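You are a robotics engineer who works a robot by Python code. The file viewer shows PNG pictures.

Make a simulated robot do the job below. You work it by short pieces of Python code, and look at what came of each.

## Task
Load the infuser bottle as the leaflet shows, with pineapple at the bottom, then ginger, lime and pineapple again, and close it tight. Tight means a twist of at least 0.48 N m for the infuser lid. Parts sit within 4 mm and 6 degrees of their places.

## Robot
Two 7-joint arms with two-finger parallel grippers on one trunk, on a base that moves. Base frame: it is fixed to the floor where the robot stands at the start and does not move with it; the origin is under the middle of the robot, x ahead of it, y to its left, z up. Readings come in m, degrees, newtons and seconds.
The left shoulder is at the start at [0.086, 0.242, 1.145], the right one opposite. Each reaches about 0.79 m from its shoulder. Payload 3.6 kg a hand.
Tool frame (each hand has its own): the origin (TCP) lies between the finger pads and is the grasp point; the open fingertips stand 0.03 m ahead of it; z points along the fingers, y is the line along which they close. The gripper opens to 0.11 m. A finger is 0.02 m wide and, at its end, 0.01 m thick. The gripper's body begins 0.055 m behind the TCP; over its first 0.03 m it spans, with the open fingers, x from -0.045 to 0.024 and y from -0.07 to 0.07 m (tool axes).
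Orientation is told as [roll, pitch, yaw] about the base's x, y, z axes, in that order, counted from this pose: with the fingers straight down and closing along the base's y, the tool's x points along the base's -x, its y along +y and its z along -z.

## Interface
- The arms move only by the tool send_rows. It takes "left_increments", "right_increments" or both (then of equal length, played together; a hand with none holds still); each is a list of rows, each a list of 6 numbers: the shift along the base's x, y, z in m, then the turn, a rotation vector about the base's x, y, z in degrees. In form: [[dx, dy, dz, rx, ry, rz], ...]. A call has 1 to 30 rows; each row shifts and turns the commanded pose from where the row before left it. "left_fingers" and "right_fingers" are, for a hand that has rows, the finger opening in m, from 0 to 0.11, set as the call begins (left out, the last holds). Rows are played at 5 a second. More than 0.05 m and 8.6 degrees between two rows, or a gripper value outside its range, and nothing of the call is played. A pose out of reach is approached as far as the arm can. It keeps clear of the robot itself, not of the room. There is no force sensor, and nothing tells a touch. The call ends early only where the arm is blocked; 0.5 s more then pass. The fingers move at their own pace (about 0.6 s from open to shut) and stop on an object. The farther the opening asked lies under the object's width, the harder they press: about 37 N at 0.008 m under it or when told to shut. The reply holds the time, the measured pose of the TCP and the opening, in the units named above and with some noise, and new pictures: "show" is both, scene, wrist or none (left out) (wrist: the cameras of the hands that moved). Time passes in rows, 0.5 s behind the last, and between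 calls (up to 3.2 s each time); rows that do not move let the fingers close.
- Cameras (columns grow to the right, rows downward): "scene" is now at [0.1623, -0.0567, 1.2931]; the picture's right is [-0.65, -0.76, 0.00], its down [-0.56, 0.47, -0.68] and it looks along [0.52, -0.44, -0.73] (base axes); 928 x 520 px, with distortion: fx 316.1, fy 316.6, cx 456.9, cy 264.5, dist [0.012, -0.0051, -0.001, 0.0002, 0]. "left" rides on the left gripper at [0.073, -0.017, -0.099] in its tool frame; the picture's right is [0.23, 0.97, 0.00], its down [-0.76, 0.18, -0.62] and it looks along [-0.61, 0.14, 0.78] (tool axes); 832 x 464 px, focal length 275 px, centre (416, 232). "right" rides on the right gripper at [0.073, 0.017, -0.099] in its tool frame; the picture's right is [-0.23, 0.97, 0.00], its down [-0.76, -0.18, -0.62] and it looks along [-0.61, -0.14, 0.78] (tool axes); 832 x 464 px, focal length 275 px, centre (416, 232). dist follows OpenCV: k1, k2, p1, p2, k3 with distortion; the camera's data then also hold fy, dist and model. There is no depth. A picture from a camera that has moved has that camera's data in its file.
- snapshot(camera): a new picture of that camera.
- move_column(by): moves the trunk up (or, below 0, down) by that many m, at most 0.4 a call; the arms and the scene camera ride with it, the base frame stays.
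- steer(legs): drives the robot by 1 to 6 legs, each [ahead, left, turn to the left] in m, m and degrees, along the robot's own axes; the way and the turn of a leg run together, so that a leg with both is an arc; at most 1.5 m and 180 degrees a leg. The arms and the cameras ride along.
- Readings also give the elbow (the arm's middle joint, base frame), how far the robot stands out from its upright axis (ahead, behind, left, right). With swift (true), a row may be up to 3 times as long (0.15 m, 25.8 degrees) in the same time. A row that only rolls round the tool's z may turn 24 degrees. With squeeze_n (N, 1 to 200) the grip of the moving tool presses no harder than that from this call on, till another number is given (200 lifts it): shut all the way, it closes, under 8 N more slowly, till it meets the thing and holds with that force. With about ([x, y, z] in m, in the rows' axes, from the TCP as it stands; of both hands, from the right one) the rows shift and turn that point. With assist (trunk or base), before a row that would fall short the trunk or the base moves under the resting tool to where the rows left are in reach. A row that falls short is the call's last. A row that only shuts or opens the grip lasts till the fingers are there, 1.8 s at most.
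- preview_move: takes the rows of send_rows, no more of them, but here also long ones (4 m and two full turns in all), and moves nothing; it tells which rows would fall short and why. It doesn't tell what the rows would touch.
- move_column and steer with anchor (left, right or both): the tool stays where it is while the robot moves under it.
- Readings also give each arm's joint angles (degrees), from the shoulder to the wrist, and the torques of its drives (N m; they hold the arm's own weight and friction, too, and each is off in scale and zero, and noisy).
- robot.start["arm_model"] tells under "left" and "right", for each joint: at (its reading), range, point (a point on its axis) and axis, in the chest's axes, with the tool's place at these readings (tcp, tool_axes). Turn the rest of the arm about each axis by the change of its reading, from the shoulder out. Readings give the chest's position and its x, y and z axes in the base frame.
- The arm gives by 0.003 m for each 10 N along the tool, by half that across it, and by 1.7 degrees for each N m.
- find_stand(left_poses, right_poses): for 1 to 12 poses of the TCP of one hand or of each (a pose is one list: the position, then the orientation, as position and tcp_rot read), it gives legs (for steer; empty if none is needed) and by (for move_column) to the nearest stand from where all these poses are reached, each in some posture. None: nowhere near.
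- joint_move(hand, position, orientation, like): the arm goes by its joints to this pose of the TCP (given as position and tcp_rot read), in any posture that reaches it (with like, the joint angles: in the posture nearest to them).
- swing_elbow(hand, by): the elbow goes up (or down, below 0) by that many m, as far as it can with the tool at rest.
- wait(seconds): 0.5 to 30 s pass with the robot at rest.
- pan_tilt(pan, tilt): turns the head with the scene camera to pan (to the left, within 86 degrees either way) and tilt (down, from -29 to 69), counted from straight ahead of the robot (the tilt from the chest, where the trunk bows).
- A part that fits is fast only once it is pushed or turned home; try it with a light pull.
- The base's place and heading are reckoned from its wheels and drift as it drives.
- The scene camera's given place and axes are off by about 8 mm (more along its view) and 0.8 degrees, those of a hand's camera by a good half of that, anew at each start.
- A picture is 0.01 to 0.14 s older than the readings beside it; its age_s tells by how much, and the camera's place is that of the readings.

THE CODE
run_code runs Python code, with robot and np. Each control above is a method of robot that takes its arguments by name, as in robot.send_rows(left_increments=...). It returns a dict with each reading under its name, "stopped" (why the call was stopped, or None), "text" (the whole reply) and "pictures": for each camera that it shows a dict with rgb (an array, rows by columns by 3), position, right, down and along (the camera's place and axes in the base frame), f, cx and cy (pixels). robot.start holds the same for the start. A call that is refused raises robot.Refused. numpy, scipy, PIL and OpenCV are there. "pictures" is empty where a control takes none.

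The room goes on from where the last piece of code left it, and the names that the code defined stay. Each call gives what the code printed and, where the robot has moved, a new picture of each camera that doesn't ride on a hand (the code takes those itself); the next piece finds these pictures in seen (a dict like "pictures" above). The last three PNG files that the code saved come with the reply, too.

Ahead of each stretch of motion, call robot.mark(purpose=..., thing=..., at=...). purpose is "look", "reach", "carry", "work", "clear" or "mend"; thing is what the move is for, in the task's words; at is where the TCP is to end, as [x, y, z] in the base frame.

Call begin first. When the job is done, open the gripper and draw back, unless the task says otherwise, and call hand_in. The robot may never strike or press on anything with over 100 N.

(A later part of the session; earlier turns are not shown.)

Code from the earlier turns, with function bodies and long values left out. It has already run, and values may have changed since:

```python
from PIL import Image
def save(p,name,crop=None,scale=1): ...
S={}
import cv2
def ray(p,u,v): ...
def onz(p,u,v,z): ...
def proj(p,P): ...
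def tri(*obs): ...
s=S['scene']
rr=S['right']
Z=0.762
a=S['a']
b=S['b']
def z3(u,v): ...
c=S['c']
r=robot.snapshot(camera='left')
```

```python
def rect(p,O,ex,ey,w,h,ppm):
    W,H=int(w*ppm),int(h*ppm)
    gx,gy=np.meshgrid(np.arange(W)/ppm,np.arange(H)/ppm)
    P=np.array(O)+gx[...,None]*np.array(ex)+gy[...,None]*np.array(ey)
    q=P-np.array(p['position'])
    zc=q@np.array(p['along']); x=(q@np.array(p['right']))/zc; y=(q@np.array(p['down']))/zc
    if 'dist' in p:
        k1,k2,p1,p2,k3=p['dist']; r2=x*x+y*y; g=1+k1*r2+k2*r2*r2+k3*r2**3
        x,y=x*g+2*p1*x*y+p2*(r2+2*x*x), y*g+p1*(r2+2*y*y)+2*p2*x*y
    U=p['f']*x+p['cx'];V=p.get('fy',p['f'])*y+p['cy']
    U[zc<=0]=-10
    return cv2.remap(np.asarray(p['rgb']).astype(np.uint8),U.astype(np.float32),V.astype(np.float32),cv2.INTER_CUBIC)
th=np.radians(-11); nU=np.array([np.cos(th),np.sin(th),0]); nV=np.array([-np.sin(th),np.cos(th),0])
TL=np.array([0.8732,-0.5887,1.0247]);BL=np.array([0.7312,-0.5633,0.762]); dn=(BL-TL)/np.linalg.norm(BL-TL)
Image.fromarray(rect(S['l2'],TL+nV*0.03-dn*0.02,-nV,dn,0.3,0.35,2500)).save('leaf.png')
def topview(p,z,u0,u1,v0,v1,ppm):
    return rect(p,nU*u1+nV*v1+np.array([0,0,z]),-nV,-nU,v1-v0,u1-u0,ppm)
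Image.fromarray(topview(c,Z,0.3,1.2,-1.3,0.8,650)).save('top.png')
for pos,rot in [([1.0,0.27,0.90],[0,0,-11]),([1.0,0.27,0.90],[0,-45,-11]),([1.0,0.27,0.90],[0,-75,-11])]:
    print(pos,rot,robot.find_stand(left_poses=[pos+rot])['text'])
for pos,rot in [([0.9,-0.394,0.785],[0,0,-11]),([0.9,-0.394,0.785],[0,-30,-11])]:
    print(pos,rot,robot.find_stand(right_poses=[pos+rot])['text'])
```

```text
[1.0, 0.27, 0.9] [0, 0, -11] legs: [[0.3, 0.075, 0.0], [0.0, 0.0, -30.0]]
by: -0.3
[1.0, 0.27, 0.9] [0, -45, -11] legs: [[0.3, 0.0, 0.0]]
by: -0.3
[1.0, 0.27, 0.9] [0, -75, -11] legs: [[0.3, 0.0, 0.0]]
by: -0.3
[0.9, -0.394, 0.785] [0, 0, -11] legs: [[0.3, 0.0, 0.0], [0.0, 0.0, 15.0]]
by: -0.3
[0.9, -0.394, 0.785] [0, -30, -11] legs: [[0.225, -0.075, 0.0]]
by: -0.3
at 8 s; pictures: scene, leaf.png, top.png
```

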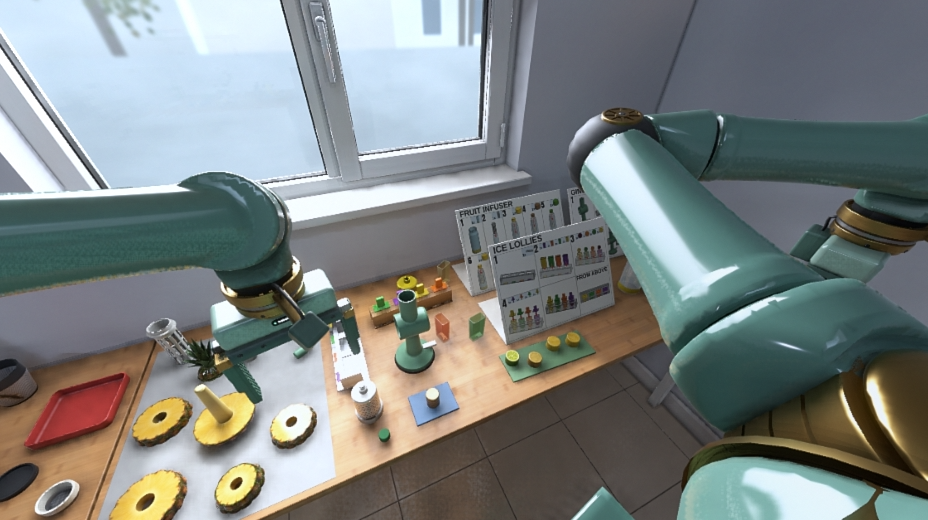

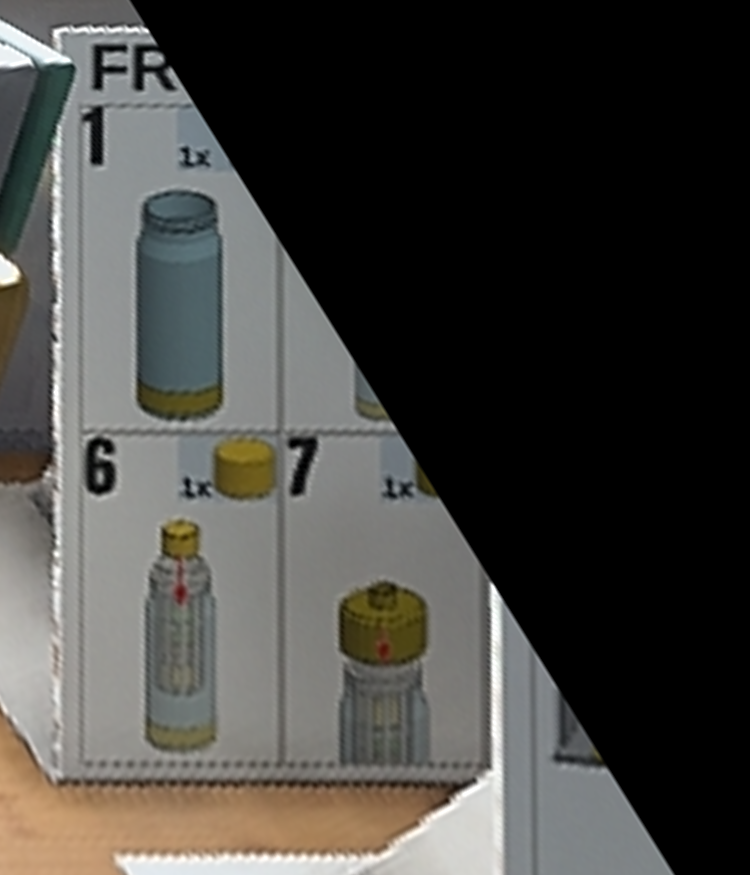

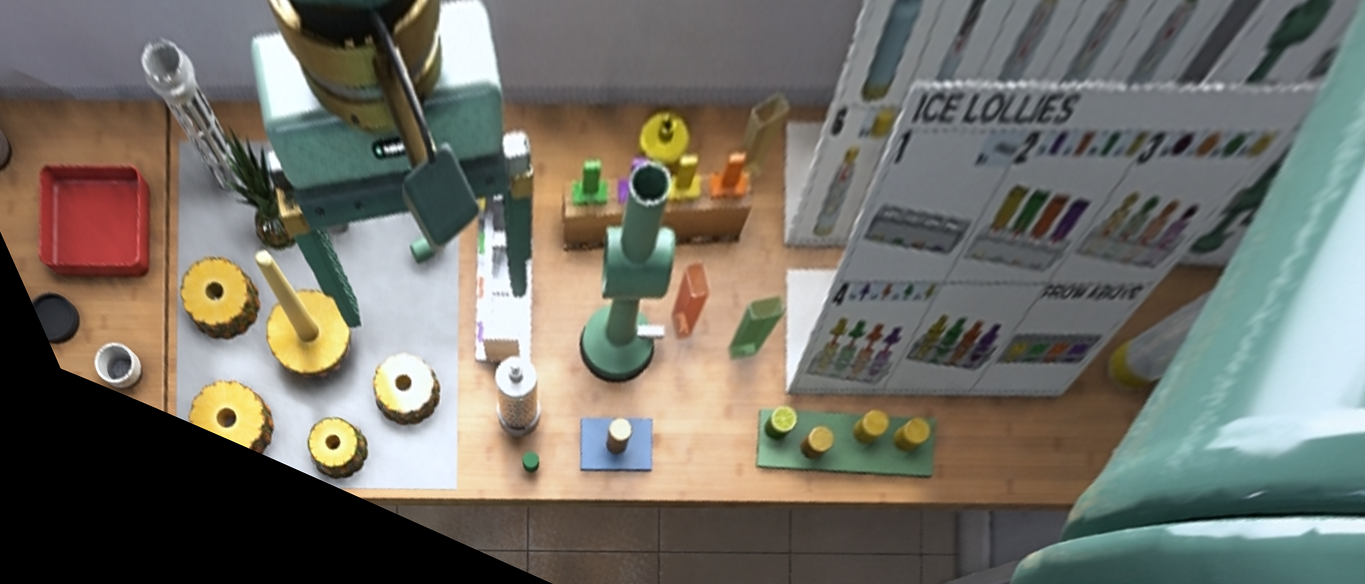

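```python
save(s,'s1.png',(440,0,560,90),8)
save(c,'c1.png',(460,140,560,215),8)
save(a,'a1.png',(260,100,360,175),8)
def uv(P): return np.array([P@nU,P@nV,P[2]])
def vert(p,u,v,xy):
    o,d=ray(p,u,v); t=((np.array(xy[:2])-o[:2])@d[:2])/(d[:2]@d[:2]); return o+t*d
print('basket top',vert(c,161.3,325.5,onz(c,184,360,Z)),onz(c,184,360,Z))
l2=S['l2']
print('grater top',tri((c,407,296.5),(s,379,173.5),(a,265/1.5,463/1.5)))
print('lid spout',tri((c,406.8,278.5),(b,660+513/4,280+218/4)))
print('core',tri((c,200.5,388.5),(s,86,309),(l2,724/1.5,415/1.5)))
print('crown',tri((c,209,373),(l2,683/1.5,425/1.5)))
```

```text
basket top [0.9938 0.2552 0.8969] [0.9901 0.266  0.762 ]
grater top (array([ 0.6278, -0.2735,  0.9959]), [0.0011, 0.0005, 0.0016])
lid spout (array([ 0.8923, -0.3926,  0.8107]), [0.0014, 0.0014])
core (array([0.7109, 0.1773, 0.9157]), [0.0024, 0.0014, 0.0034])
crown (array([0.9612, 0.2296, 0.7101]), [0.0043, 0.0043])
at 8 s; pictures: s1.png, c1.png, a1.png
```

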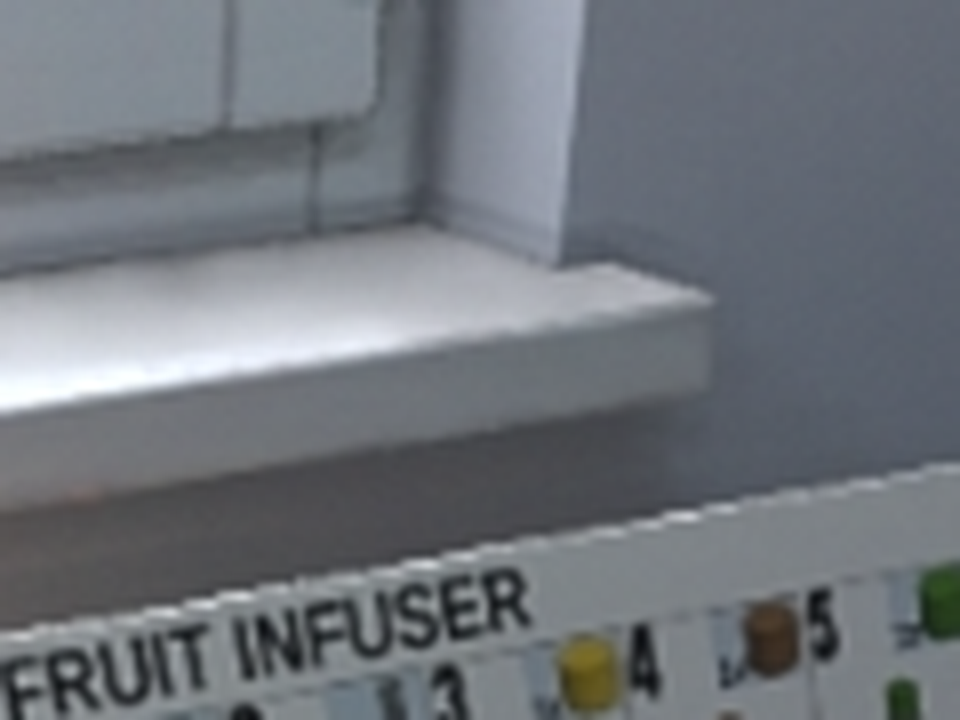

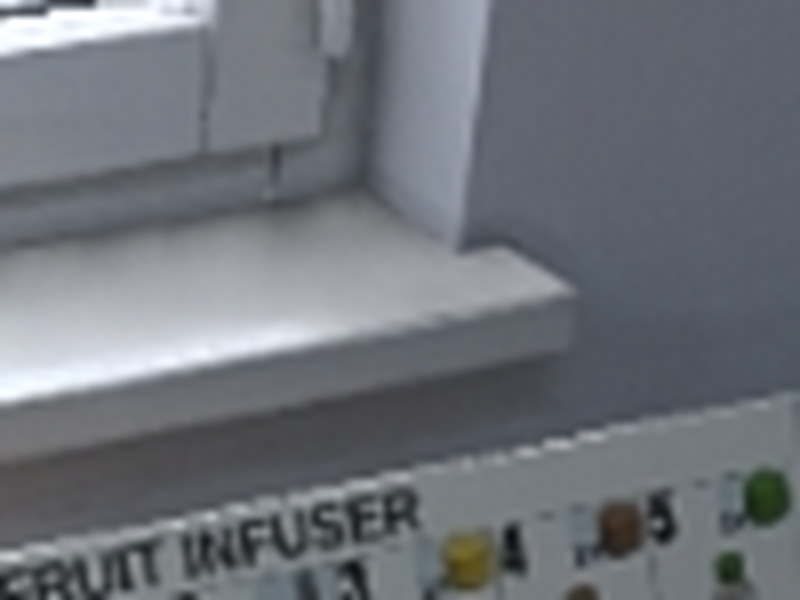

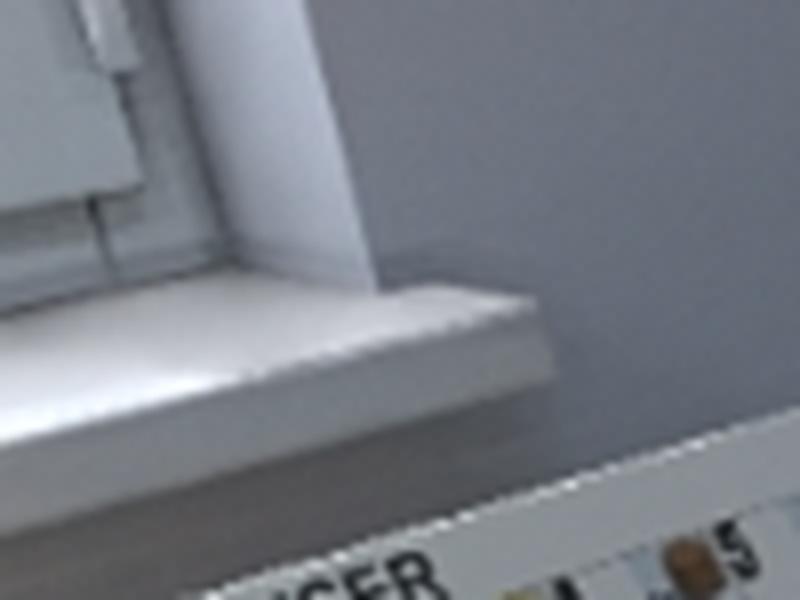

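```python
th=np.radians(-11.4); nU=np.array([np.cos(th),np.sin(th),0]); nV=np.array([-np.sin(th),np.cos(th),0])
X,e=tri((s,440+715/8-.5,298/8-.5),(c,460+577/8-.5,140+291/8-.5),(a,260+535/8-.5,100+299/8-.5));print('sill top front',uv(X),e)
X,e=tri((s,440+710/8-.5,387/8-.5),(c,460+572/8-.5,140+348/8-.5),(a,260+553/8-.5,100+375/8-.5));print('sill bot front',uv(X),e)
X,e=tri((s,440+560/8-.5,266/8-.5),(c,460+460/8-.5,140+252/8-.5),(a,260+378/8-.5,100+293/8-.5));print('wall',uv(X),e)
print('basket',uv(np.array([0.992,0.26,0.897])),'lid',uv(np.array([0.8923,-0.3926,0.81])),'bottle',uv(np.array([0.441,-1.051,0.76])),'grater',uv(np.array([0.6278,-0.2735,0.996])))
print('edge',uv(onz(c,400,458,Z)),uv(onz(c,640,355,Z)))
for n in ['left_position']: pass
r=robot.preview_move(left_increments=[[0.2,0.2,-0.2,0,-30,0]]); print(r.keys()); print(r['text'])
```

```text
sill top front [ 1.0041 -0.715   1.0783] [0.0006, 0.0007, 0.001]
sill bot front [ 1.0009 -0.7144  1.0525] [0.001, 0.0009, 0.0019]
wall [ 1.0619 -0.6901  1.0792] [0.0003, 0.0006, 0.0009]
basket [0.921  0.4509 0.897 ] lid [ 0.9523 -0.2085  0.81  ] bottle [ 0.64   -0.9431  0.76  ] grater [ 0.6695 -0.144   0.996 ]
edge [ 0.4269 -0.0335  0.762 ] [ 0.4129 -0.7385  0.762 ]
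dict_keys(['stopped', 'text', 'every row is in reach', 'pictures'])
every row is in reach
at 8 s; pictures: scene
```

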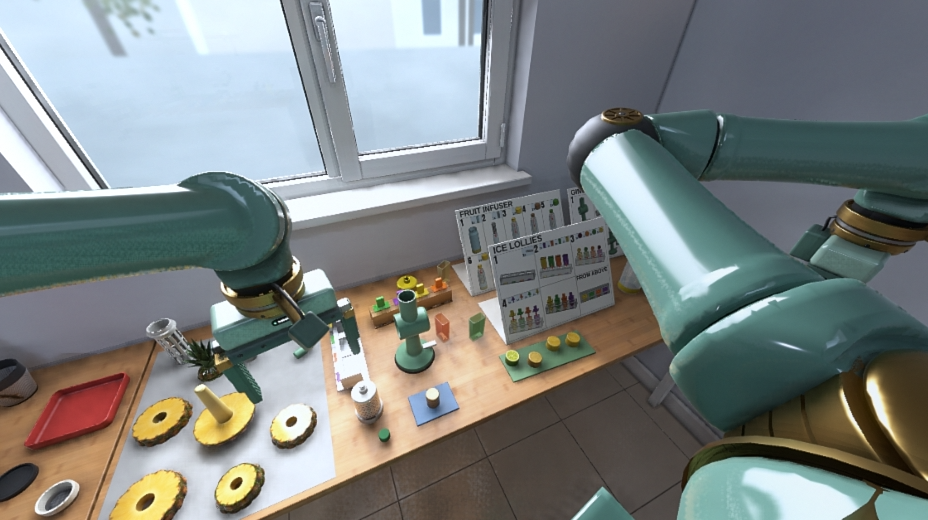

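```python
r=robot.snapshot(camera='right'); S['r2']=r['pictures']['right']; save(S['r2'],'r.png',scale=1.5)
print(S['r2']['position'])
for pose in ([0.9,-0.39,0.78,0,0,-11],[0.9,-0.39,0.78,0,-15,-11],[0.9,-0.39,0.78,0,-30,-11],[0.9,-0.39,0.78,0,-45,-11]):
    print(pose,robot.find_stand(right_poses=[pose])['text'].replace('\n',' '),'| L',robot.find_stand(left_poses=[pose])['text'].replace('\n',' '))
```

```text
[ 0.0214 -0.5797  1.3297]
[0.9, -0.39, 0.78, 0, 0, -11] legs: [[0.3, 0.0, 0.0], [0.0, 0.0, 15.0]] by: -0.3 | L legs: [[0.225, -0.375, 0.0], [0.0, 0.0, -30.0]] by: -0.3
[0.9, -0.39, 0.78, 0, -15, -11] legs: [[0.3, 0.0, 0.0]] by: -0.3 | L legs: [[0.225, -0.3, 0.0], [0.0, 0.0, -30.0]] by: -0.3
[0.9, -0.39, 0.78, 0, -30, -11] legs: [[0.225, -0.075, 0.0]] by: -0.3 | L legs: [[0.225, -0.225, 0.0], [0.0, 0.0, -30.0]] by: -0.3
[0.9, -0.39, 0.78, 0, -45, -11] legs: [[0.15, 0.0, 0.0]] by: -0.4 | L legs: [[0.225, -0.3, 0.0], [0.0, 0.0, -15.0]] by: -0.3
at 8 s; pictures: scene, r.png
```

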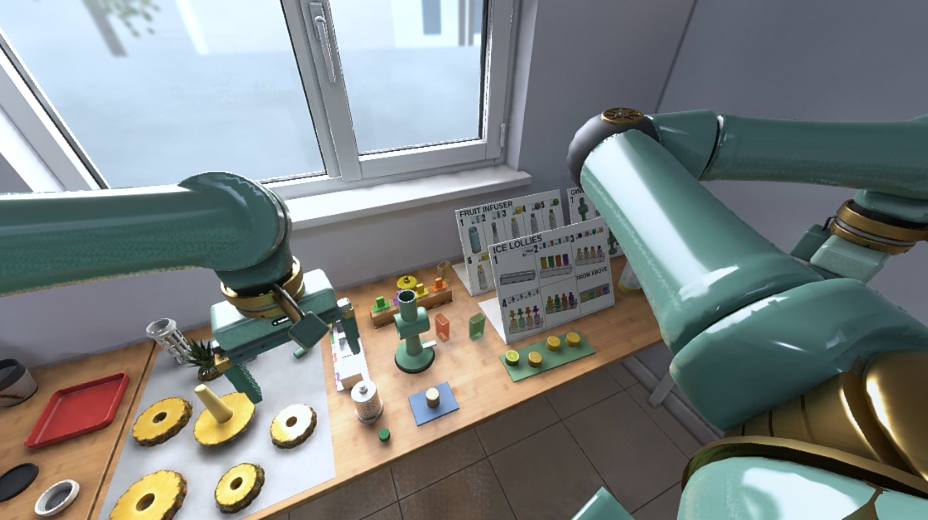

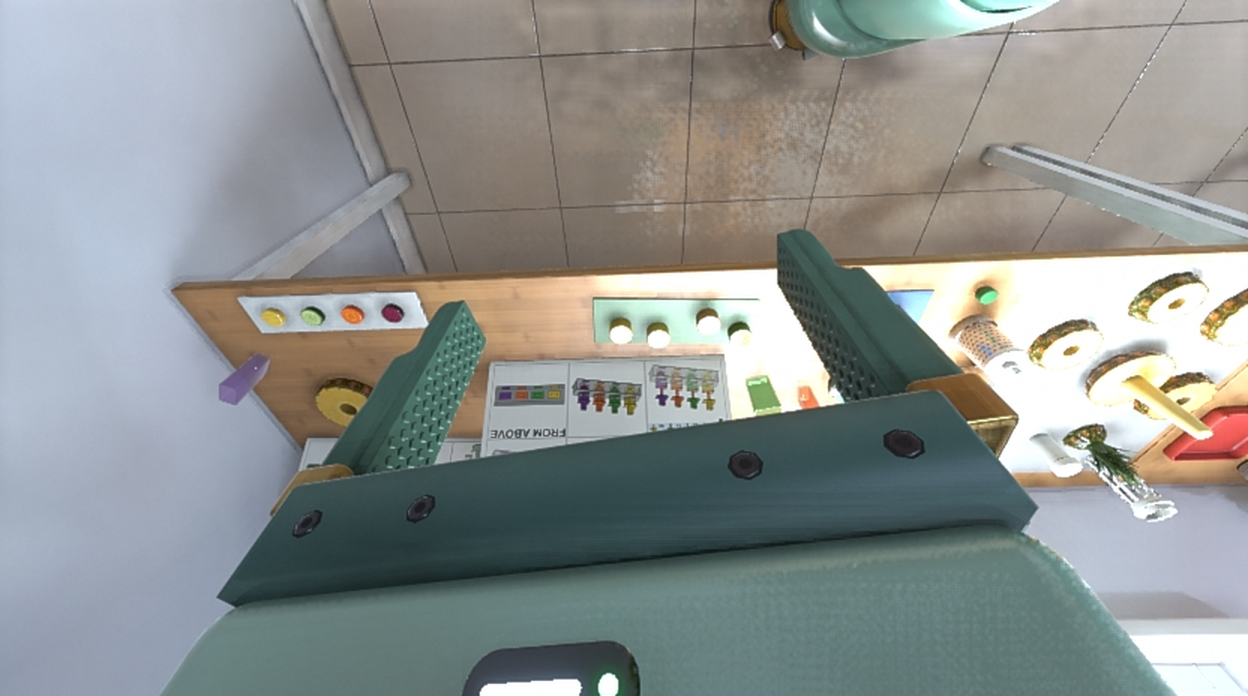

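```python
save(rr,'r1.png',(500,0,832,80),4); save(S['r2'],'r2.png',(480,0,812,80),4)
def ony(p,u,v,y):
    o,d=ray(p,u,v); return o+d*(y-o[1])/d[1]
for nm,p,pts in [('start',rr,[(575,38),(600,43),(630,39),(660,28),(700,25),(740,17),(780,7)]),('up',S['r2'],[(540,33),(565,38),(590,35),(610,27),(650,21),(680,13),(700,2)])]:
    for q in pts: print(nm,q,ony(p,*q,-0.12),ony(p,*q,0),ony(p,*q,0.12))
print('table leg',uv(onz(S['r2'],990/1.5,155/1.5,0)),uv(onz(S['r2'],400/1.5,180/1.5,0)))
r2=S['r2']
print('basket top',tri((c,161.3,325.5),(r2,1160/1.5,512/1.5)))
print('pusher top',uv(onz(r2,1045/1.5,441/1.5,Z)))
```

```text
start (575, 38) [ 0.1912 -0.12    0.0835] [ 0.2354  0.     -0.1841] [ 0.2795  0.12   -0.4518]
start (600, 43) [ 0.1935 -0.12    0.23  ] [0.2383 0.     0.0006] [ 0.2831  0.12   -0.2289]
start (630, 39) [ 0.1769 -0.12    0.3535] [0.2174 0.     0.1563] [ 0.2578  0.12   -0.0409]
start (660, 28) [ 0.1533 -0.12    0.4405] [0.1876 0.     0.2659] [0.222  0.12   0.0913]
start (700, 25) [ 0.1459 -0.12    0.5337] [0.1783 0.     0.3834] [0.2106 0.12   0.2331]
start (740, 17) [ 0.1344 -0.12    0.6003] [0.1638 0.     0.4674] [0.1932 0.12   0.3345]
start (780, 7) [ 0.1235 -0.12    0.6507] [0.15   0.     0.5309] [0.1765 0.12   0.4112]
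up (540, 33) [ 0.1886 -0.12    0.0031] [ 0.2323  0.     -0.3432] [ 0.276   0.12   -0.6895]
up (565, 38) [ 0.1918 -0.12    0.2338] [ 0.2363  0.     -0.0522] [ 0.2808  0.12   -0.3383]
up (590, 35) [ 0.1757 -0.12    0.3931] [0.216  0.     0.1486] [ 0.2562  0.12   -0.096 ]
up (610, 27) [ 0.1546 -0.12    0.4857] [0.1894 0.     0.2654] [0.2241 0.12   0.045 ]
up (650, 21) [ 0.1403 -0.12    0.6271] [0.1713 0.     0.4437] [0.2023 0.12   0.2603]
up (680, 13) [ 0.1274 -0.12    0.7019] [0.1551 0.     0.538 ] [0.1827 0.12   0.3741]
up (700, 2) [ 0.1129 -0.12    0.7389] [0.1368 0.     0.5847] [0.1607 0.12   0.4305]
table leg [0.4841 0.5243 0.    ] [ 0.5011 -1.27   -0.    ]
basket top (array([0.9732, 0.2498, 0.908 ]), [0.0031, 0.0031])
pusher top [0.8659 0.3133 0.762 ]
at 8 s; pictures: r1.png, r2.png
```

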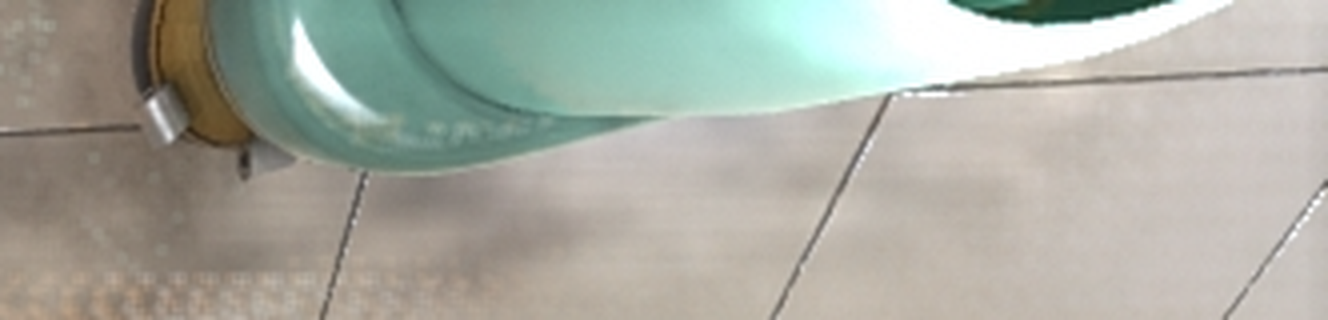

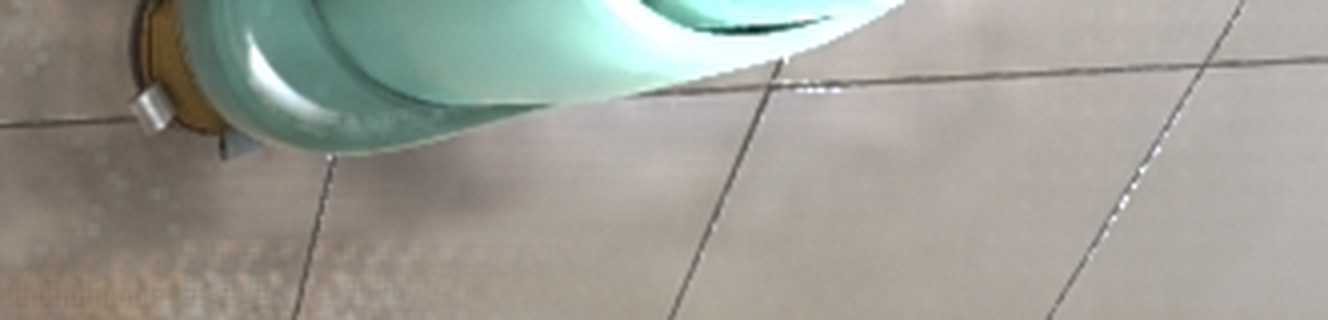

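```python
from scipy.spatial.transform import Rotation as Rot
from scipy.optimize import least_squares
AM=robot.start['arm_model']
R0=np.diag([-1.,1,-1])
def Rt(rpy): return Rot.from_euler('xyz',rpy,degrees=True).as_matrix()@R0
def rpy_of(R): return Rot.from_matrix(R@R0.T).as_euler('xyz',degrees=True)
def fk(hand,q):
    m=AM[hand]; R=np.eye(3); t=np.zeros(3); pts=[]
    for i in range(7):
        ax=np.array(m['axis'][i]);ax/=np.linalg.norm(ax); p=np.array(m['point'][i])
        pts.append(R@p+t)
        Ri=Rot.from_rotvec(ax*np.radians(q[i]-m['at'][i])).as_matrix()
        t=t+R@(p-Ri@p); R=R@Ri
    return R@np.array(m['tcp'])+t, R@np.array(m['tool_axes']).T, np.array(pts)
def chest_at(x,y,h,zc):
    pit=10.64+(1.1479-zc)*39.5
    Rz=Rot.from_euler('z',h,degrees=True).as_matrix()
    return np.array([x,y,0])+Rz@np.array([0.001+0.363*np.sin(np.radians(pit)),0,zc]), Rz@Rot.from_euler('y',pit,degrees=True).as_matrix()
def ik(hand,P,R,ch,q0,w=0.002):
    cp,cR=ch; Pl=cR.T@(np.array(P)-cp); Rl=cR.T@R
    rg=np.array(AM[hand]['range']); q0=np.clip(np.array(q0,float),rg[:,0]+3.1,rg[:,1]-3.1)
    def f(q):
        p,Rq,_=fk(hand,q)
        return np.r_[(p-Pl)*10,Rot.from_matrix(Rq@Rl.T).as_rotvec()*2,w*np.radians(q-q0)]
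    o=least_squares(f,q0,bounds=(rg[:,0]+3,rg[:,1]-3),x_scale=50)
    p,Rq,pts=fk(hand,o.x)
    return o.x,np.linalg.norm(p-Pl),np.degrees(np.linalg.norm(Rot.from_matrix(Rq@Rl.T).as_rotvec())),pts@cR.T+cp
def W(u,v,z): return nU*u+nV*v+np.array([0,0,z])
H=-11.4
qL=[110.5,4.6,-107.9,89.7,135.5,-88.9,105.6];qR=[99.6,24.4,80.8,116.7,44.1,112.6,1.4]
ch=(np.array([0.0132,-0.0007,1.3656]),np.array([[0.9994,0,-0.0354],[0,1,0.0003],[0.0354,-0.0003,0.9994]]).T)
p,R,_=fk('left',qL);print(ch[0]+ch[1]@p,rpy_of(ch[1]@R))
for zc in (1.15,1.08,1.02):
  for ru,rv in ((0.22,0.12),):
    B=W(ru,rv,0); ch=chest_at(B[0],B[1],H,zc)
    for tl in (15,25,35):
        q,e,ea,pts=ik('left',W(0.915,0.45,0.905),Rt([0,-tl,H]),ch,qL); print(zc,tl,'L',q.round(0),round(e,3),round(ea,1),uv(pts[3]))
        q,e,ea,pts=ik('right',W(0.952,-0.208,0.795),Rt([0,-tl,H]),ch,qR); print(zc,tl,'R',q.round(0),round(e,3),round(ea,1),uv(pts[3]))
```

```text
[ 0.4099 -0.0318  1.1987] [ 0.0438  0.1384 -0.0579]
1.15 15 L [ 101.   32. -106.   50.  117.  -76.   39.] 0.0 0.0 [0.5862 0.5033 1.1412]
1.15 15 R [ 84.   3.  92.  11.  79.  66. 146.] 0.014 3.1 [ 0.6046 -0.1645  1.0597]
1.15 25 L [ 103.   39. -109.   64.  104.  -61.   46.] 0.0 0.0 [0.5672 0.5359 1.1471]
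1.15 25 R [ 85.  -3. 100.  24.  83.  57. 137.] 0.0 0.0 [ 0.6068 -0.1343  1.0575]
1.15 35 L [ 104.   43. -113.   74.   87.  -49.   56.] 0.0 0.0 [0.5521 0.5566 1.15  ]
1.15 35 R [ 88. -11. 110.  44. 101.  46. 115.] 0.0 0.0 [ 0.6078 -0.0863  1.0674]
1.08 15 L [ 111.   37. -103.   60.  119.  -85.   47.] 0.0 0.0 [0.5875 0.5282 1.105 ]
1.08 15 R [ 94.  -7.  90.  31.  78.  80. 131.] 0.0 0.0 [ 0.6326 -0.1149  1.0238]
1.08 25 L [ 112.   44. -105.   72.  106.  -72.   52.] 0.0 0.0 [0.5671 0.5568 1.1056]
1.08 25 R [ 93. -16.  93.  52.  91.  71. 118.] 0.0 0.0 [ 0.6268 -0.0636  1.0214]
1.08 35 L [ 112.   49. -107.   82.   91.  -61.   58.] 0.0 0.0 [0.5495 0.5773 1.1034]
1.08 35 R [ 98. -20. 107.  63. 102.  57. 105.] 0.0 0.0 [ 0.6245 -0.041   1.0407]
1.02 15 L [ 119.   40. -101.   64.  122.  -95.   52.] 0.0 0.0 [0.5909 0.5386 1.0695]
1.02 15 R [ 99. -14.  82.  48.  80.  93. 118.] 0.0 0.0 [ 0.6461 -0.0745  0.9825]
1.02 25 L [ 119.   46. -101.   76.  110.  -82.   55.] 0.0 0.0 [0.5698 0.5663 1.066 ]
1.02 25 R [108. -20. 104.  63.  81.  72. 112.] 0.0 0.0 [ 0.6409 -0.0413  1.019 ]
1.02 35 L [ 119.   51. -102.   86.   97.  -72.   60.] 0.0 0.0 [0.5511 0.5871 1.0602]
1.02 35 R [117. -20. 124.  73.  90.  53. 100.] 0.0 0.0 [ 0.6365 -0.0374  1.0602]
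at 8 s; pictures: none, as the robot has not moved
```

```python
def fams(hand,P,R,ch,n=40,seed=0):
    rg=np.array(AM[hand]['range']); rs=np.random.RandomState(seed); out=[]
    for i in range(n):
        q0=rs.uniform(rg[:,0]+10,rg[:,1]-10); q0[0]=rs.uniform(40,120); q0[1]=rs.uniform(10,60); q0[2]=rs.uniform(-120,-20)
        q,e,ea,pts=ik(hand,P,R,ch,q0)
        if e<0.002 and ea<0.5 and not any(np.abs(q-o[0]).max()<35 for o in out): out.append((q,pts))
    return sorted(out,key=lambda o:(o[0][5]>0,o[0][2]))
B=W(0.23,0.08,0); ch1=chest_at(B[0],B[1],H,1.07)
print('lid')
for q,pts in fams('right',W(0.952,-0.208,0.795),Rt([0,-22,H]),ch1,25): print(q.round(0),uv(pts[3]))
B=W(0.15,-0.68,0); H2=H-20; ch2=chest_at(B[0],B[1],H2,1.22)
print('lid on bottle')
for q,pts in fams('right',W(0.64,-0.943,1.0),Rt([0,-22,H2]),ch2,25): print(q.round(0),uv(pts[3]))
print('fruit over bottle')
for q,pts in fams('left',W(0.64,-0.943,1.02),Rt([0,0,H2-20]),ch2,25): print(q.round(0),uv(pts[3]))
```

```text
lid
[ 113.   25. -136.   57.  125.  -48.   40.] [ 0.6271 -0.274   1.0938]
[ 94.  32. -91.  57.  96. -72.  49.] [ 0.6117 -0.303   1.0191]
[  67.   11.  -10.   57.   48. -105.   36.] [ 0.5993 -0.214   0.904 ]
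[ 116.   22. -144.   57.  -70.   44. -167.] [ 0.6299 -0.2629  1.1045]
[ 100.   32. -104.   57. -113.   65. -168.] [ 0.6157 -0.3005  1.0412]
lid on bottle
[ 126.   10. -136.   97.  105.  -52.   97.] [ 0.387  -1.0624  1.3449]
[ 93.  25. -92.  97.  94. -96. 104.] [ 0.3746 -1.1285  1.1945]
[  65.   16.  -55.   97.   86. -131.  104.] [ 0.3615 -1.084   1.0682]
[ 111.   21. -115.   97. -123.   74. -120.] [ 0.3819 -1.1114  1.2762]
fruit over bottle
[  98.  -13.  -94.   44.  127. -107.   70.] [ 0.5445 -0.6698  1.219 ]
[  79.  -20.  -45.   44.   90. -137.   80.] [ 0.5158 -0.6897  1.145 ]
at 8 s; pictures: none, as the robot has not moved
```

```python
def c2(u,v): return (360+u/10-.5,250+v/10-.5)
def z3(u,v): return (260+u/3-.5,40+v/3-.5)
for n,A,Bq,C in [('orange',z3(478,401),c2(783,290),(660+848/4-.5,280+372/4-.5)),('green',z3(255,472),c2(195,478),None),('yellow',z3(410,423),c2(597,350),None)]:
    obs=[(s,*A),(c,*Bq)]+([(b,*C)] if C else [])
    X,e=tri(*obs); print(n,uv(X),e)
X,e=tri((s,*z3(253,597)),(c,*c2(155,782)));print('holder front-left bottom',uv(X),e)
X,e=tri((s,*z3(218,522)),(c,*c2(88,577)));print('holder back-left top',uv(X),e)
X,e=tri((s,*z3(531,447)),(c,*c2(915,392)));print('holder front-right top',uv(X),e)
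X,e=tri((s,*z3(492,357)),(c,*c2(838,145)));print('olive mould top',uv(X),e)
print([uv(onz(c,*c2(*q),0.795)) for q in [(368,335),(572,312),(480,252),(460,392)]])
```

```text
orange [ 0.8637 -0.2936  0.8506] [0.0015, 0.0006, 0.0009]
green [ 0.8496 -0.0959  0.8536] [0.0002, 0.0002]
yellow [ 0.8528 -0.227   0.8562] [0.0012, 0.0012]
holder front-left bottom [ 0.8261 -0.0622  0.7545] [0.0003, 0.0003]
holder back-left top [ 0.8779 -0.0589  0.7991] [0.0005, 0.0005]
holder front-right top [ 0.8516 -0.3361  0.7989] [0.0014, 0.0014]
olive mould top [ 0.9289 -0.3385  0.8499] [0.0001, 0.0001]
[array([ 0.9605, -0.1726,  0.795 ]), array([ 0.9436, -0.2418,  0.795 ]), array([ 0.9884, -0.2215,  0.795 ]), array([ 0.9191, -0.1937,  0.795 ])]
at 8 s; pictures: none, as the robot has not moved
```

```python
ch=(np.array([0.0132,-0.0007,1.3656]),np.array([[0.9994,0,-0.0354],[0,1,0.0003],[0.0354,-0.0003,0.9994]]).T)
tgt=[0.40,-0.30,1.33]
q,e,ea,pts=ik('right',tgt,Rt([0,-20,0]),ch,[100,45,-95,100,100,-85,80]); print(q.round(0),e,ea,pts[3])
robot.mark(purpose="reach",thing="infuser lid",at=tgt)
try:
    r=robot.joint_move(hand='right',position=tgt,orientation=[0,-20,0],like=[float(x) for x in q]); print(r['text']); last=r
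except robot.Refused as ex: print('refused',ex)
```

```text
[ 122.   67.  -96.  123.  131. -111.   91.] 2.146585171213136e-07 4.4953630328797514e-05 [ 0.1604 -0.5192  1.4364]
refused it found no way there; nothing moved
at 8 s; pictures: scene
```

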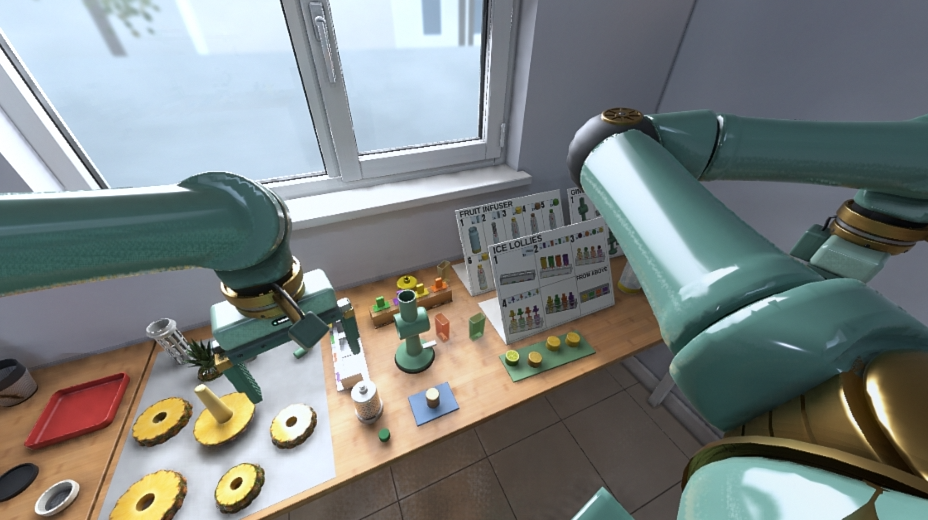

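```python
def jpath(hand,qa,qb,ch):
    P=np.array([ch[0]+ch[1]@fk(hand,np.array(qa)+(np.array(qb)-np.array(qa))*t)[0] for t in np.linspace(0,1,21)])
    d=P[-1]-P[0]; t=np.clip((P-P[0])@d/(d@d),0,1); dev=np.linalg.norm(P-P[0]-t[:,None]*d,axis=1)
    return dev.max().round(3),(P[:,2].min()-min(P[0,2],P[-1,2])).round(3),P
for tgt in ([0.5,-0.35,1.33],[0.6,-0.35,1.33],[0.55,-0.45,1.33],[0.62,-0.3,1.28]):
  for tl in (30,60):
    for q0 in ([100,45,-70,100,-100,75,-140],[70,25,-30,90,-60,85,-100]):
        q,e,ea,pts=ik('right',tgt,Rt([0,-tl,-15]),ch,q0); print(tgt,tl,q.round(0),round(e,3),pts[3].round(2),jpath('right',qR,q,ch)[:2])
```

```text
[0.5, -0.35, 1.33] 30 [ 115.   62.  -95.  107. -133.  104. -154.] 0.0 [ 0.19 -0.5   1.43] (np.float64(0.477), np.float64(0.0))
[0.5, -0.35, 1.33] 30 [ 105.   62.  -82.  107. -141.  111. -159.] 0.0 [ 0.2  -0.5   1.41] (np.float64(0.457), np.float64(0.0))
[0.5, -0.35, 1.33] 60 [ 125.   70. -115.  127. -161.   85. -124.] 0.0 [ 0.15 -0.53  1.43] (np.float64(0.486), np.float64(0.0))
[0.5, -0.35, 1.33] 60 [ 125.   70. -115.  127. -161.   85. -124.] 0.0 [ 0.15 -0.53  1.43] (np.float64(0.486), np.float64(0.0))
[0.6, -0.35, 1.33] 30 [ 113.   47. -100.   79. -127.   93. -160.] 0.0 [ 0.25 -0.45  1.44] (np.float64(0.532), np.float64(0.0))
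[0.6, -0.35, 1.33] 30 [ 108.   47.  -92.   79. -133.   98. -163.] 0.0 [ 0.26 -0.45  1.43] (np.float64(0.519), np.float64(0.0))
[0.6, -0.35, 1.33] 60 [ 101.   58.  -91.  103. -161.   80. -133.] 0.0 [ 0.22 -0.49  1.4 ] (np.float64(0.512), np.float64(0.0))
[0.6, -0.35, 1.33] 60 [ 101.   58.  -91.  103. -161.   80. -133.] 0.0 [ 0.22 -0.49  1.4 ] (np.float64(0.512), np.float64(0.0))
[0.55, -0.45, 1.33] 30 [ 121.   62. -107.   85. -123.   91. -169.] 0.0 [ 0.19 -0.51  1.44] (np.float64(0.547), np.float64(0.0))
[0.55, -0.45, 1.33] 30 [ 121.   62. -107.   85. -123.   91. -169.] 0.0 [ 0.19 -0.51  1.44] (np.float64(0.547), np.float64(0.0))
[0.55, -0.45, 1.33] 60 [  94.   76.  -81.  108. -153.   72. -143.] 0.0 [ 0.14 -0.54  1.37] (np.float64(0.516), np.float64(0.0))
[0.55, -0.45, 1.33] 60 [  72.   73.  -55.  108. -158.   78. -151.] 0.0 [ 0.14 -0.53  1.34] (np.float64(0.482), np.float64(0.0))
[0.62, -0.3, 1.28] 30 [ 107.   41. -100.   78. -129.   88. -151.] 0.0 [ 0.28 -0.42  1.43] (np.float64(0.543), np.float64(0.0))
[0.62, -0.3, 1.28] 30 [ 103.   41.  -94.   78. -134.   92. -154.] 0.0 [ 0.28 -0.42  1.41] (np.float64(0.532), np.float64(0.0))
[0.62, -0.3, 1.28] 60 [ 112.   47. -116.  100. -161.   72. -112.] 0.0 [ 0.26 -0.45  1.43] (np.float64(0.548), np.float64(0.0))
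[0.62, -0.3, 1.28] 60 [ 112.   47. -116.  100. -161.   72. -112.] 0.0 [ 0.26 -0.45  1.43] (np.float64(0.548), np.float64(0.0))
at 8 s; pictures: none, as the robot has not moved
```

```python
for tgt in ([0.45,-0.40,1.25],[0.55,-0.35,1.25],[0.5,-0.35,1.15]):
  for tl in (30,50,70):
    for j3 in (0,-30):
        rg=np.array(AM['right']['range'])
        Pl=ch[1].T@(np.array(tgt)-ch[0]);Rl=ch[1].T@Rt([0,-tl,-10])
        def f(q):
            p,Rq,_=fk('right',q); return np.r_[(p-Pl)*10,Rot.from_matrix(Rq@Rl.T).as_rotvec()*2,0.01*(q[2]-j3)]
        o=least_squares(f,[50,20,j3,90,-50,110,-90],bounds=(rg[:,0]+3,rg[:,1]-3),x_scale=50)
        print(tgt,tl,o.x.round(0),round(o.cost,4),jpath('right',qR,o.x,ch)[:2])
```

```text
[0.45, -0.4, 1.25] 30 [  36.   71.  -17.  122. -152.  109. -169.] 0.028 (np.float64(0.404), np.float64(0.0))
[0.45, -0.4, 1.25] 30 [  50.   73.  -32.  119. -150.  109. -169.] 0.0005 (np.float64(0.419), np.float64(0.0))
[0.45, -0.4, 1.25] 50 [ -10.  115.    0.  131. -150.   52. -107.] 0.0 (np.float64(0.449), np.float64(0.0))
[0.45, -0.4, 1.25] 50 [  36.   84.  -30.  131. -156.   80. -143.] 0.0 (np.float64(0.437), np.float64(0.0))
[0.45, -0.4, 1.25] 70 [-10.  90.   0. 136.  28. -67. 104.] 0.0005 (np.float64(0.513), np.float64(0.0))
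[0.45, -0.4, 1.25] 70 [-23. 144. -17. 136. 146.  67. -39.] 0.0091 (np.float64(0.544), np.float64(0.0))
[0.55, -0.35, 1.25] 30 [  61.   54.  -40.  103. -161.  109. -169.] 0.1097 (np.float64(0.44), np.float64(0.0))
[0.55, -0.35, 1.25] 30 [  67.   54.  -48.  101. -160.  110. -169.] 0.0236 (np.float64(0.449), np.float64(0.0))
[0.55, -0.35, 1.25] 50 [  46.   57.  -28.  111. -161.   90. -166.] 0.0813 (np.float64(0.438), np.float64(0.0))
[0.55, -0.35, 1.25] 50 [  56.   61.  -43.  111. -161.   89. -158.] 0.0214 (np.float64(0.456), np.float64(0.0))
[0.55, -0.35, 1.25] 70 [ 25.  23.   0. 119.  32. -87.  44.] 0.0 (np.float64(0.444), np.float64(0.0))
[0.55, -0.35, 1.25] 70 [  32.   48.  -25.  120.  161.   85. -154.] 0.0112 (np.float64(0.379), np.float64(0.0))
[0.5, -0.35, 1.15] 30 [  36.   56.  -28.  111. -161.  101. -169.] 0.0585 (np.float64(0.438), np.float64(0.0))
[0.5, -0.35, 1.15] 30 [  44.   58.  -38.  111. -161.  101. -164.] 0.0064 (np.float64(0.451), np.float64(0.0))
[0.5, -0.35, 1.15] 50 [  21.   61.  -20.  118. -161.   75. -157.] 0.0875 (np.float64(0.446), np.float64(0.0))
[0.5, -0.35, 1.15] 50 [  36.   68.  -39.  118. -161.   73. -146.] 0.046 (np.float64(0.47), np.float64(0.0))
[0.5, -0.35, 1.15] 70 [  4.  26.   0. 123.  19. -67.  45.] 0.0 (np.float64(0.432), np.float64(0.0))
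[0.5, -0.35, 1.15] 70 [  16.   58.  -30.  123.  156.   69. -130.] 0.0 (np.float64(0.415), np.float64(0.0))
at 8 s; pictures: none, as the robot has not moved
```

```python
from scipy.spatial.transform import Slerp
def track(hand,q,ch,poses,n=8):
    q=np.array(q,float); p,R,_=fk(hand,q); P0=ch[0]+ch[1]@p; Ra=Rot.from_matrix(ch[1]@R)
    for P1,R1 in poses:
        Rb=Rot.from_matrix(R1); sl=Slerp([0,1],Rot.concatenate([Ra,Rb])); em=0
        for t in np.linspace(0,1,n+1)[1:]:
            q,e,ea,pts=ik(hand,P0+(np.array(P1)-P0)*t,sl(t).as_matrix(),ch,q); em=max(em,e+ea/200)
        print('  ',q.round(0),'err',round(em,3),'elbow',pts[3].round(2),uv(pts[3]).round(2))
        P0=np.array(P1);Ra=Rb
    return q
for tgt,o in [([0.36,-0.38,1.05],[0,-60,0]),([0.40,-0.36,1.10],[0,-75,10]),([0.30,-0.42,1.0],[0,-45,0]),([0.33,-0.42,1.05],[0,-60,-20])]:
    print(tgt,o); qp=track('right',qR,ch,[(tgt,Rt(o))])
    r=robot.preview_move(right_increments=[list(np.array(tgt)-[0.0933,-0.598,1.2312])+list(Rot.from_matrix(Rt(o)@R0.T).as_rotvec(degrees=True))]); print('   ',r['text'])
B=W(0.17,-0.70,0); H2=H-20; ch2=chest_at(B[0],B[1],H2,1.2)
for yaw in (0,25):
    print('hold',yaw)
    for q,pts in fams('right',W(0.64,-0.943,0.89),Rt([0,-82,H+yaw]),ch2,25): print(q.round(0),uv(pts[3]))
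```

```text
[0.36, -0.38, 1.05] [0, -60, 0]
   [ 91.  -7. 144. 130. 123. 128. -13.] err 0.0 elbow [ 0.34 -0.22  1.34] [ 0.38 -0.15  1.34]
    every row is in reach
[0.4, -0.36, 1.1] [0, -75, 10]
   [ 95.  -5. 144. 127. 100. 152. -36.] err 0.0 elbow [ 0.35 -0.23  1.36] [ 0.39 -0.16  1.36]
    every row is in reach
[0.3, -0.42, 1.0] [0, -45, 0]
   [ 83.  -2. 138. 127. 117. 120.  -7.] err 0.0 elbow [ 0.34 -0.25  1.29] [ 0.38 -0.18  1.29]
    every row is in reach
[0.33, -0.42, 1.05] [0, -60, -20]
   [ 87. -11. 144. 134. 147. 117.   9.] err 0.005 elbow [ 0.34 -0.2   1.32] [ 0.37 -0.13  1.32]
    every row is in reach
hold 0
[ 45.  34. -80. 106. -28. -60. 110.] [ 0.2624 -1.1523  0.9801]
[ 19.  23. -46. 106. -31. -38.  74.] [ 0.1933 -1.073   0.9103]
[  5.   2. -22. 106.  -1. -24.  13.] [ 0.1645 -0.9551  0.884 ]
[  1. -14.  -9. 106.  33. -27. -34.] [ 0.1717 -0.8736  0.8943]
[  70.   32. -111.  106.  119.   78.  -88.] [ 0.3325 -1.1685  1.0531]
[  41.   33.  -75.  106.  120.   57. -104.] [ 0.2505 -1.1444  0.9678]
hold 25
[ 39.  40. -66. 101. -48. -12. 100.] [ 0.2292 -1.1695  0.9831]
[ 27.  33. -48. 101.  30.  -8.  10.] [ 0.2036 -1.1332  0.9456]
[ 20.  27. -37. 101.  62. -16. -26.] [ 0.1905 -1.0996  0.9227]
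[  77.   39. -117.  101.  104.   45.  -54.] [ 0.3184 -1.1986  1.0895]
[ 40.  40. -67. 101. 124.  13. -84.] [ 0.2307 -1.171   0.9852]
[  28.   34.  -50.  101. -161.    8. -166.] [ 0.2053 -1.1364  0.9483]
[  10.  -20.   11.  101. -144.   72.   84.] [ 0.2246 -0.8688  0.9028]
at 8 s; pictures: scene
```

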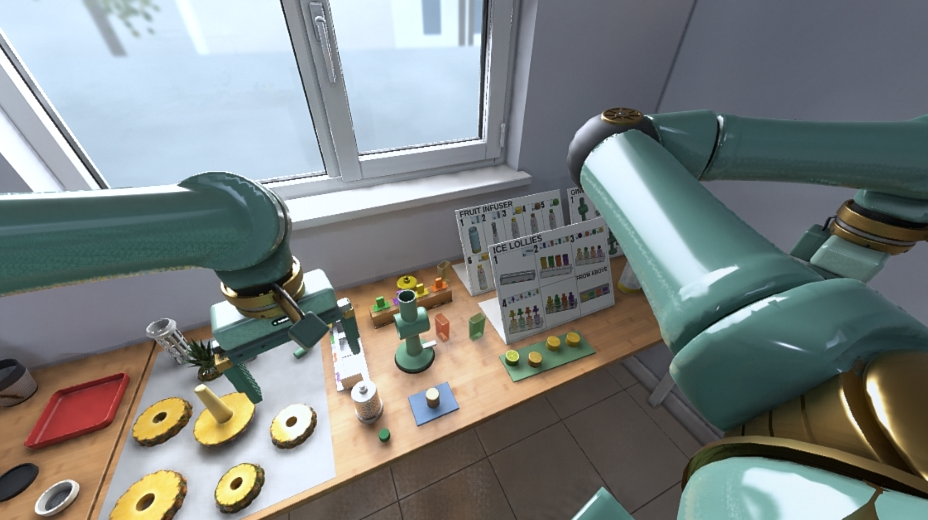

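```python
rg=np.array(AM['right']['range'])
res=[]
for tgt in ([0.42,-0.42,1.08],[0.40,-0.50,1.05],[0.45,-0.35,1.10],[0.35,-0.45,0.95]):
  for o in ([0,-80,0],[0,-60,0],[0,-70,20],[0,-45,-10]):
    Pl=ch[1].T@(np.array(tgt)-ch[0]);Rl=ch[1].T@Rt(o)
    for j3 in (20,-10):
      for w0 in ([120,50,-100],[0,-40,20],[-140,50,80]):
        def f(q):
            p,Rq,_=fk('right',q); return np.r_[(p-Pl)*10,Rot.from_matrix(Rq@Rl.T).as_rotvec()*2,0.002*(q[2]-j3)]
        s_=least_squares(f,[10,20,j3,100]+w0,bounds=(rg[:,0]+3,rg[:,1]-3),x_scale=50,max_nfev=25)
        if s_.cost<0.002:
            dv,sk,P=jpath('right',qR,s_.x,ch); res.append((dv,sk,tgt,o,s_.x.round(0)))
res.sort(key=lambda x:x[0])
for x in res[:25]: print(x)
```

```text
(np.float64(0.313), np.float64(0.0), [0.35, -0.45, 0.95], [0, -80, 0], array([ -27.,   19.,   20.,   93.,  144.,  -23., -110.]))
(np.float64(0.322), np.float64(0.0), [0.35, -0.45, 0.95], [0, -80, 0], array([-27.,  19.,  20.,  93., -48.,  23.,  59.]))
(np.float64(0.323), np.float64(0.0), [0.45, -0.35, 1.1], [0, -80, 0], array([-10.,   3.,  20., 122.,  47., -41., -17.]))
(np.float64(0.326), np.float64(0.0), [0.35, -0.45, 0.95], [0, -80, 0], array([-29.,  24.,  15.,  93., -26.,  19.,  44.]))
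(np.float64(0.329), np.float64(0.0), [0.35, -0.45, 0.95], [0, -60, 0], array([-29.,  25.,  20., 105.,  62., -28., -21.]))
(np.float64(0.33), np.float64(0.0), [0.4, -0.5, 1.05], [0, -80, 0], array([-28.,  38.,  20., 102., 120.,  -9., -74.]))
(np.float64(0.33), np.float64(0.0), [0.4, -0.5, 1.05], [0, -80, 0], array([-28.,  38.,  20., 102., 120.,  -9., -74.]))
(np.float64(0.334), np.float64(0.0), [0.42, -0.42, 1.08], [0, -80, 0], array([-21.,  23.,  20., 116.,  53., -23., -13.]))
(np.float64(0.339), np.float64(0.0), [0.42, -0.42, 1.08], [0, -80, 0], array([ -27.,   42.,    9.,  116.,  161.,   15., -126.]))
(np.float64(0.339), np.float64(0.0), [0.4, -0.5, 1.05], [0, -80, 0], array([ -30.,   43.,   17.,  102.,  161.,   -5., -113.]))
(np.float64(0.342), np.float64(0.0), [0.45, -0.35, 1.1], [0, -80, 0], array([ -16.,   36.,   -0.,  122.,  161.,   30., -142.]))
(np.float64(0.345), np.float64(0.0), [0.35, -0.45, 0.95], [0, -70, 20], array([-26.,  31.,  20.,  90., -74.,  42.,  78.]))
(np.float64(0.347), np.float64(0.0), [0.35, -0.45, 0.95], [0, -80, 0], array([-31.,  45.,  -6.,  93.,  52.,  29., -23.]))
(np.float64(0.352), np.float64(0.0), [0.35, -0.45, 0.95], [0, -70, 20], array([-26.,  31.,  20.,  90., 128., -42., -81.]))
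(np.float64(0.352), np.float64(0.0), [0.35, -0.45, 0.95], [0, -70, 20], array([-26.,  31.,  20.,  90., 128., -42., -81.]))
(np.float64(0.354), np.float64(0.0), [0.35, -0.45, 0.95], [0, -80, 0], array([-30.,  49., -10.,  93.,  58.,  33., -28.]))
(np.float64(0.354), np.float64(0.0), [0.35, -0.45, 0.95], [0, -80, 0], array([-30.,  49., -10.,  93.,  58.,  33., -28.]))
(np.float64(0.356), np.float64(0.0), [0.4, -0.5, 1.05], [0, -80, 0], array([-32.,  48.,  14., 102.,  48.,   7.,  -2.]))
(np.float64(0.36), np.float64(0.0), [0.35, -0.45, 0.95], [0, -60, 0], array([ -35.,   49.,    2.,  105.,  161.,   13., -119.]))
(np.float64(0.364), np.float64(0.0), [0.35, -0.45, 0.95], [0, -45, -10], array([-24.,  22.,  20., 112.,  42., -56.,  17.]))
(np.float64(0.367), np.float64(0.0), [0.4, -0.5, 1.05], [0, -70, 20], array([-26.,  47.,  23.,  94., -73.,  39.,  97.]))
(np.float64(0.371), np.float64(0.0), [0.4, -0.5, 1.05], [0, -80, 0], array([-27.,  36.,  21., 102., -74.,  12., 108.]))
(np.float64(0.371), np.float64(0.0), [0.45, -0.35, 1.1], [0, -60, 0], array([ -1.,   5.,  20., 126.,  44., -79.,   8.]))
(np.float64(0.373), np.float64(0.0), [0.45, -0.35, 1.1], [0, -80, 0], array([ -10.,    3.,   20.,  122., -155.,   41.,  142.]))
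(np.float64(0.373), np.float64(0.0), [0.45, -0.35, 1.1], [0, -70, 20], array([ -8.,  21.,  20., 117.,  75., -59., -17.]))
at 8 s; pictures: none, as the robot has not moved
```

```python
def ikj3(hand,P,R,ch,q0,j3):
    rg=np.array(AM[hand]['range']);Pl=ch[1].T@(np.array(P)-ch[0]);Rl=ch[1].T@R
    def f(q):
        p,Rq,_=fk(hand,q); return np.r_[(p-Pl)*10,Rot.from_matrix(Rq@Rl.T).as_rotvec()*2,0.002*(q[2]-j3)]
    o=least_squares(f,q0,bounds=(rg[:,0]+3,rg[:,1]-3),x_scale=50); return o.x,o.cost
tgt=[0.40,-0.33,1.11]; o=[0,-60,10]
qp,cost=ikj3('right',tgt,Rt(o),ch,[-10,10,10,120,44,-70,8],10); print(qp.round(0),cost,ch[0]+ch[1]@fk('right',qp)[2][3])
qm=(np.array(qR)+qp)/2; qm[5]=30
p,R,pts=fk('right',qm); Pm=ch[0]+ch[1]@p; om=rpy_of(ch[1]@R); print(qm,Pm,om)
A=jpath('right',qR,qm,ch);Bq=jpath('right',qm,qp,ch); print(A[:2],Bq[:2]); print(np.array([uv(x) for x in np.r_[A[2][::4],Bq[2][::4]]]))
```

```text
[-20.  39.  10. 135.  45. -58.  30.] 2.167953266929473e-26 [-0.0292 -0.4442  1.1336]
[ 39.8844  31.9048  45.4    125.7526  44.5679  30.      15.8412] [ 0.1202 -0.5302  1.6212] [-178.7438   30.0179 -158.8803]
(np.float64(0.166), np.float64(0.0)) (np.float64(0.19), np.float64(0.0))
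[[ 0.2092 -0.5673  1.2315]
 [ 0.1218 -0.5931  1.2788]
 [ 0.07   -0.6025  1.3678]
 [ 0.0702 -0.5895  1.4745]
 [ 0.1251 -0.5527  1.5685]
 [ 0.2226 -0.496   1.6212]
 [ 0.2226 -0.496   1.6212]
 [ 0.3414 -0.4266  1.6137]
 [ 0.4475 -0.3566  1.539 ]
 [ 0.5115 -0.2977  1.4111]
 [ 0.5154 -0.2589  1.2572]
 [ 0.4574 -0.2444  1.11  ]]
at 8 s; pictures: none, as the robot has not moved
```

```python
from scipy.optimize import minimize
def fkfast(hand,Q):
    m=AM[hand]; n=len(Q); R=np.tile(np.eye(3),(n,1,1)); t=np.zeros((n,3))
    for i in range(7):
        ax=np.array(m['axis'][i]);ax/=np.linalg.norm(ax); p=np.array(m['point'][i])
        Ri=Rot.from_rotvec(ax[None]*np.radians(Q[:,i]-m['at'][i])[:,None]).as_matrix()
        t=t+np.einsum('nij,nj->ni',R,p-Ri@p); R=R@Ri
    return R@np.array(m['tcp'])+t
ts=np.linspace(0,1,13)[:,None]
def seg(qa,qb):
    P=fkfast('right',np.array(qa)+(np.array(qb)-np.array(qa))*ts)@ch[1].T+ch[0]
    d=P[-1]-P[0]; t=np.clip((P-P[0])@d/(d@d),0,1); dev=np.linalg.norm(P-P[0]-t[:,None]*d,axis=1).max()
    return np.linalg.norm(np.diff(P,axis=0),axis=1).sum(),dev,min(P[0,2],P[-1,2])-P[:,2].min(),P
def cost(qm):
    A=seg(qR,qm);Bq=seg(qm,qp)
    return A[0]+Bq[0]+20*(max(0,A[1]-.15)+max(0,Bq[1]-.15)+max(0,A[2]-.035)+max(0,Bq[2]-.035))+0.002*(np.abs(qm-qR).max()+np.abs(qm-qp).max())
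best=[]
for q0 in ([40,30,45,80,44,30,15],[20,30,45,60,44,10,15],[60,30,70,80,44,-30,15],[10,30,60,100,44,80,15]):
    o_=minimize(cost,q0,method='Powell',bounds=[(a_+5,b_-5) for a_,b_ in rg],options=dict(maxiter=8)); best.append((o_.fun,o_.x))
    p,R,pts=fk('right',o_.x); print(round(o_.fun,2),o_.x.round(0),ch[0]+ch[1]@p,rpy_of(ch[1]@R).round(0),np.round(seg(qR,o_.x)[:3],2),np.round(seg(o_.x,qp)[:3],2))
```

```text
1.17 [ 15. -18.  51. 118.  41.  32. -60.] [ 0.2768 -0.5693  1.2381] [133. -49. 146.] [0.35 0.1  0.  ] [0.47 0.15 0.  ]
1.71 [ 73.  30.  65.  56.  56.  10. -62.] [ 0.3843 -0.8722  1.4036] [106. -33. 177.] [0.56 0.15 0.  ] [0.75 0.15 0.  ]
1.11 [-10. -18.  74. 136. 110.   7.  39.] [ 0.0957 -0.6018  1.2386] [ 129.   50. -135.] [0.19 0.08 0.  ] [0.56 0.15 0.  ]
1.17 [ 28. -18.  52. 114.  29.  41. -69.] [ 0.2945 -0.5664  1.2793] [135. -48. 133.] [0.34 0.1  0.  ] [0.49 0.15 0.  ]
at 8 s; pictures: none, as the robot has not moved
```

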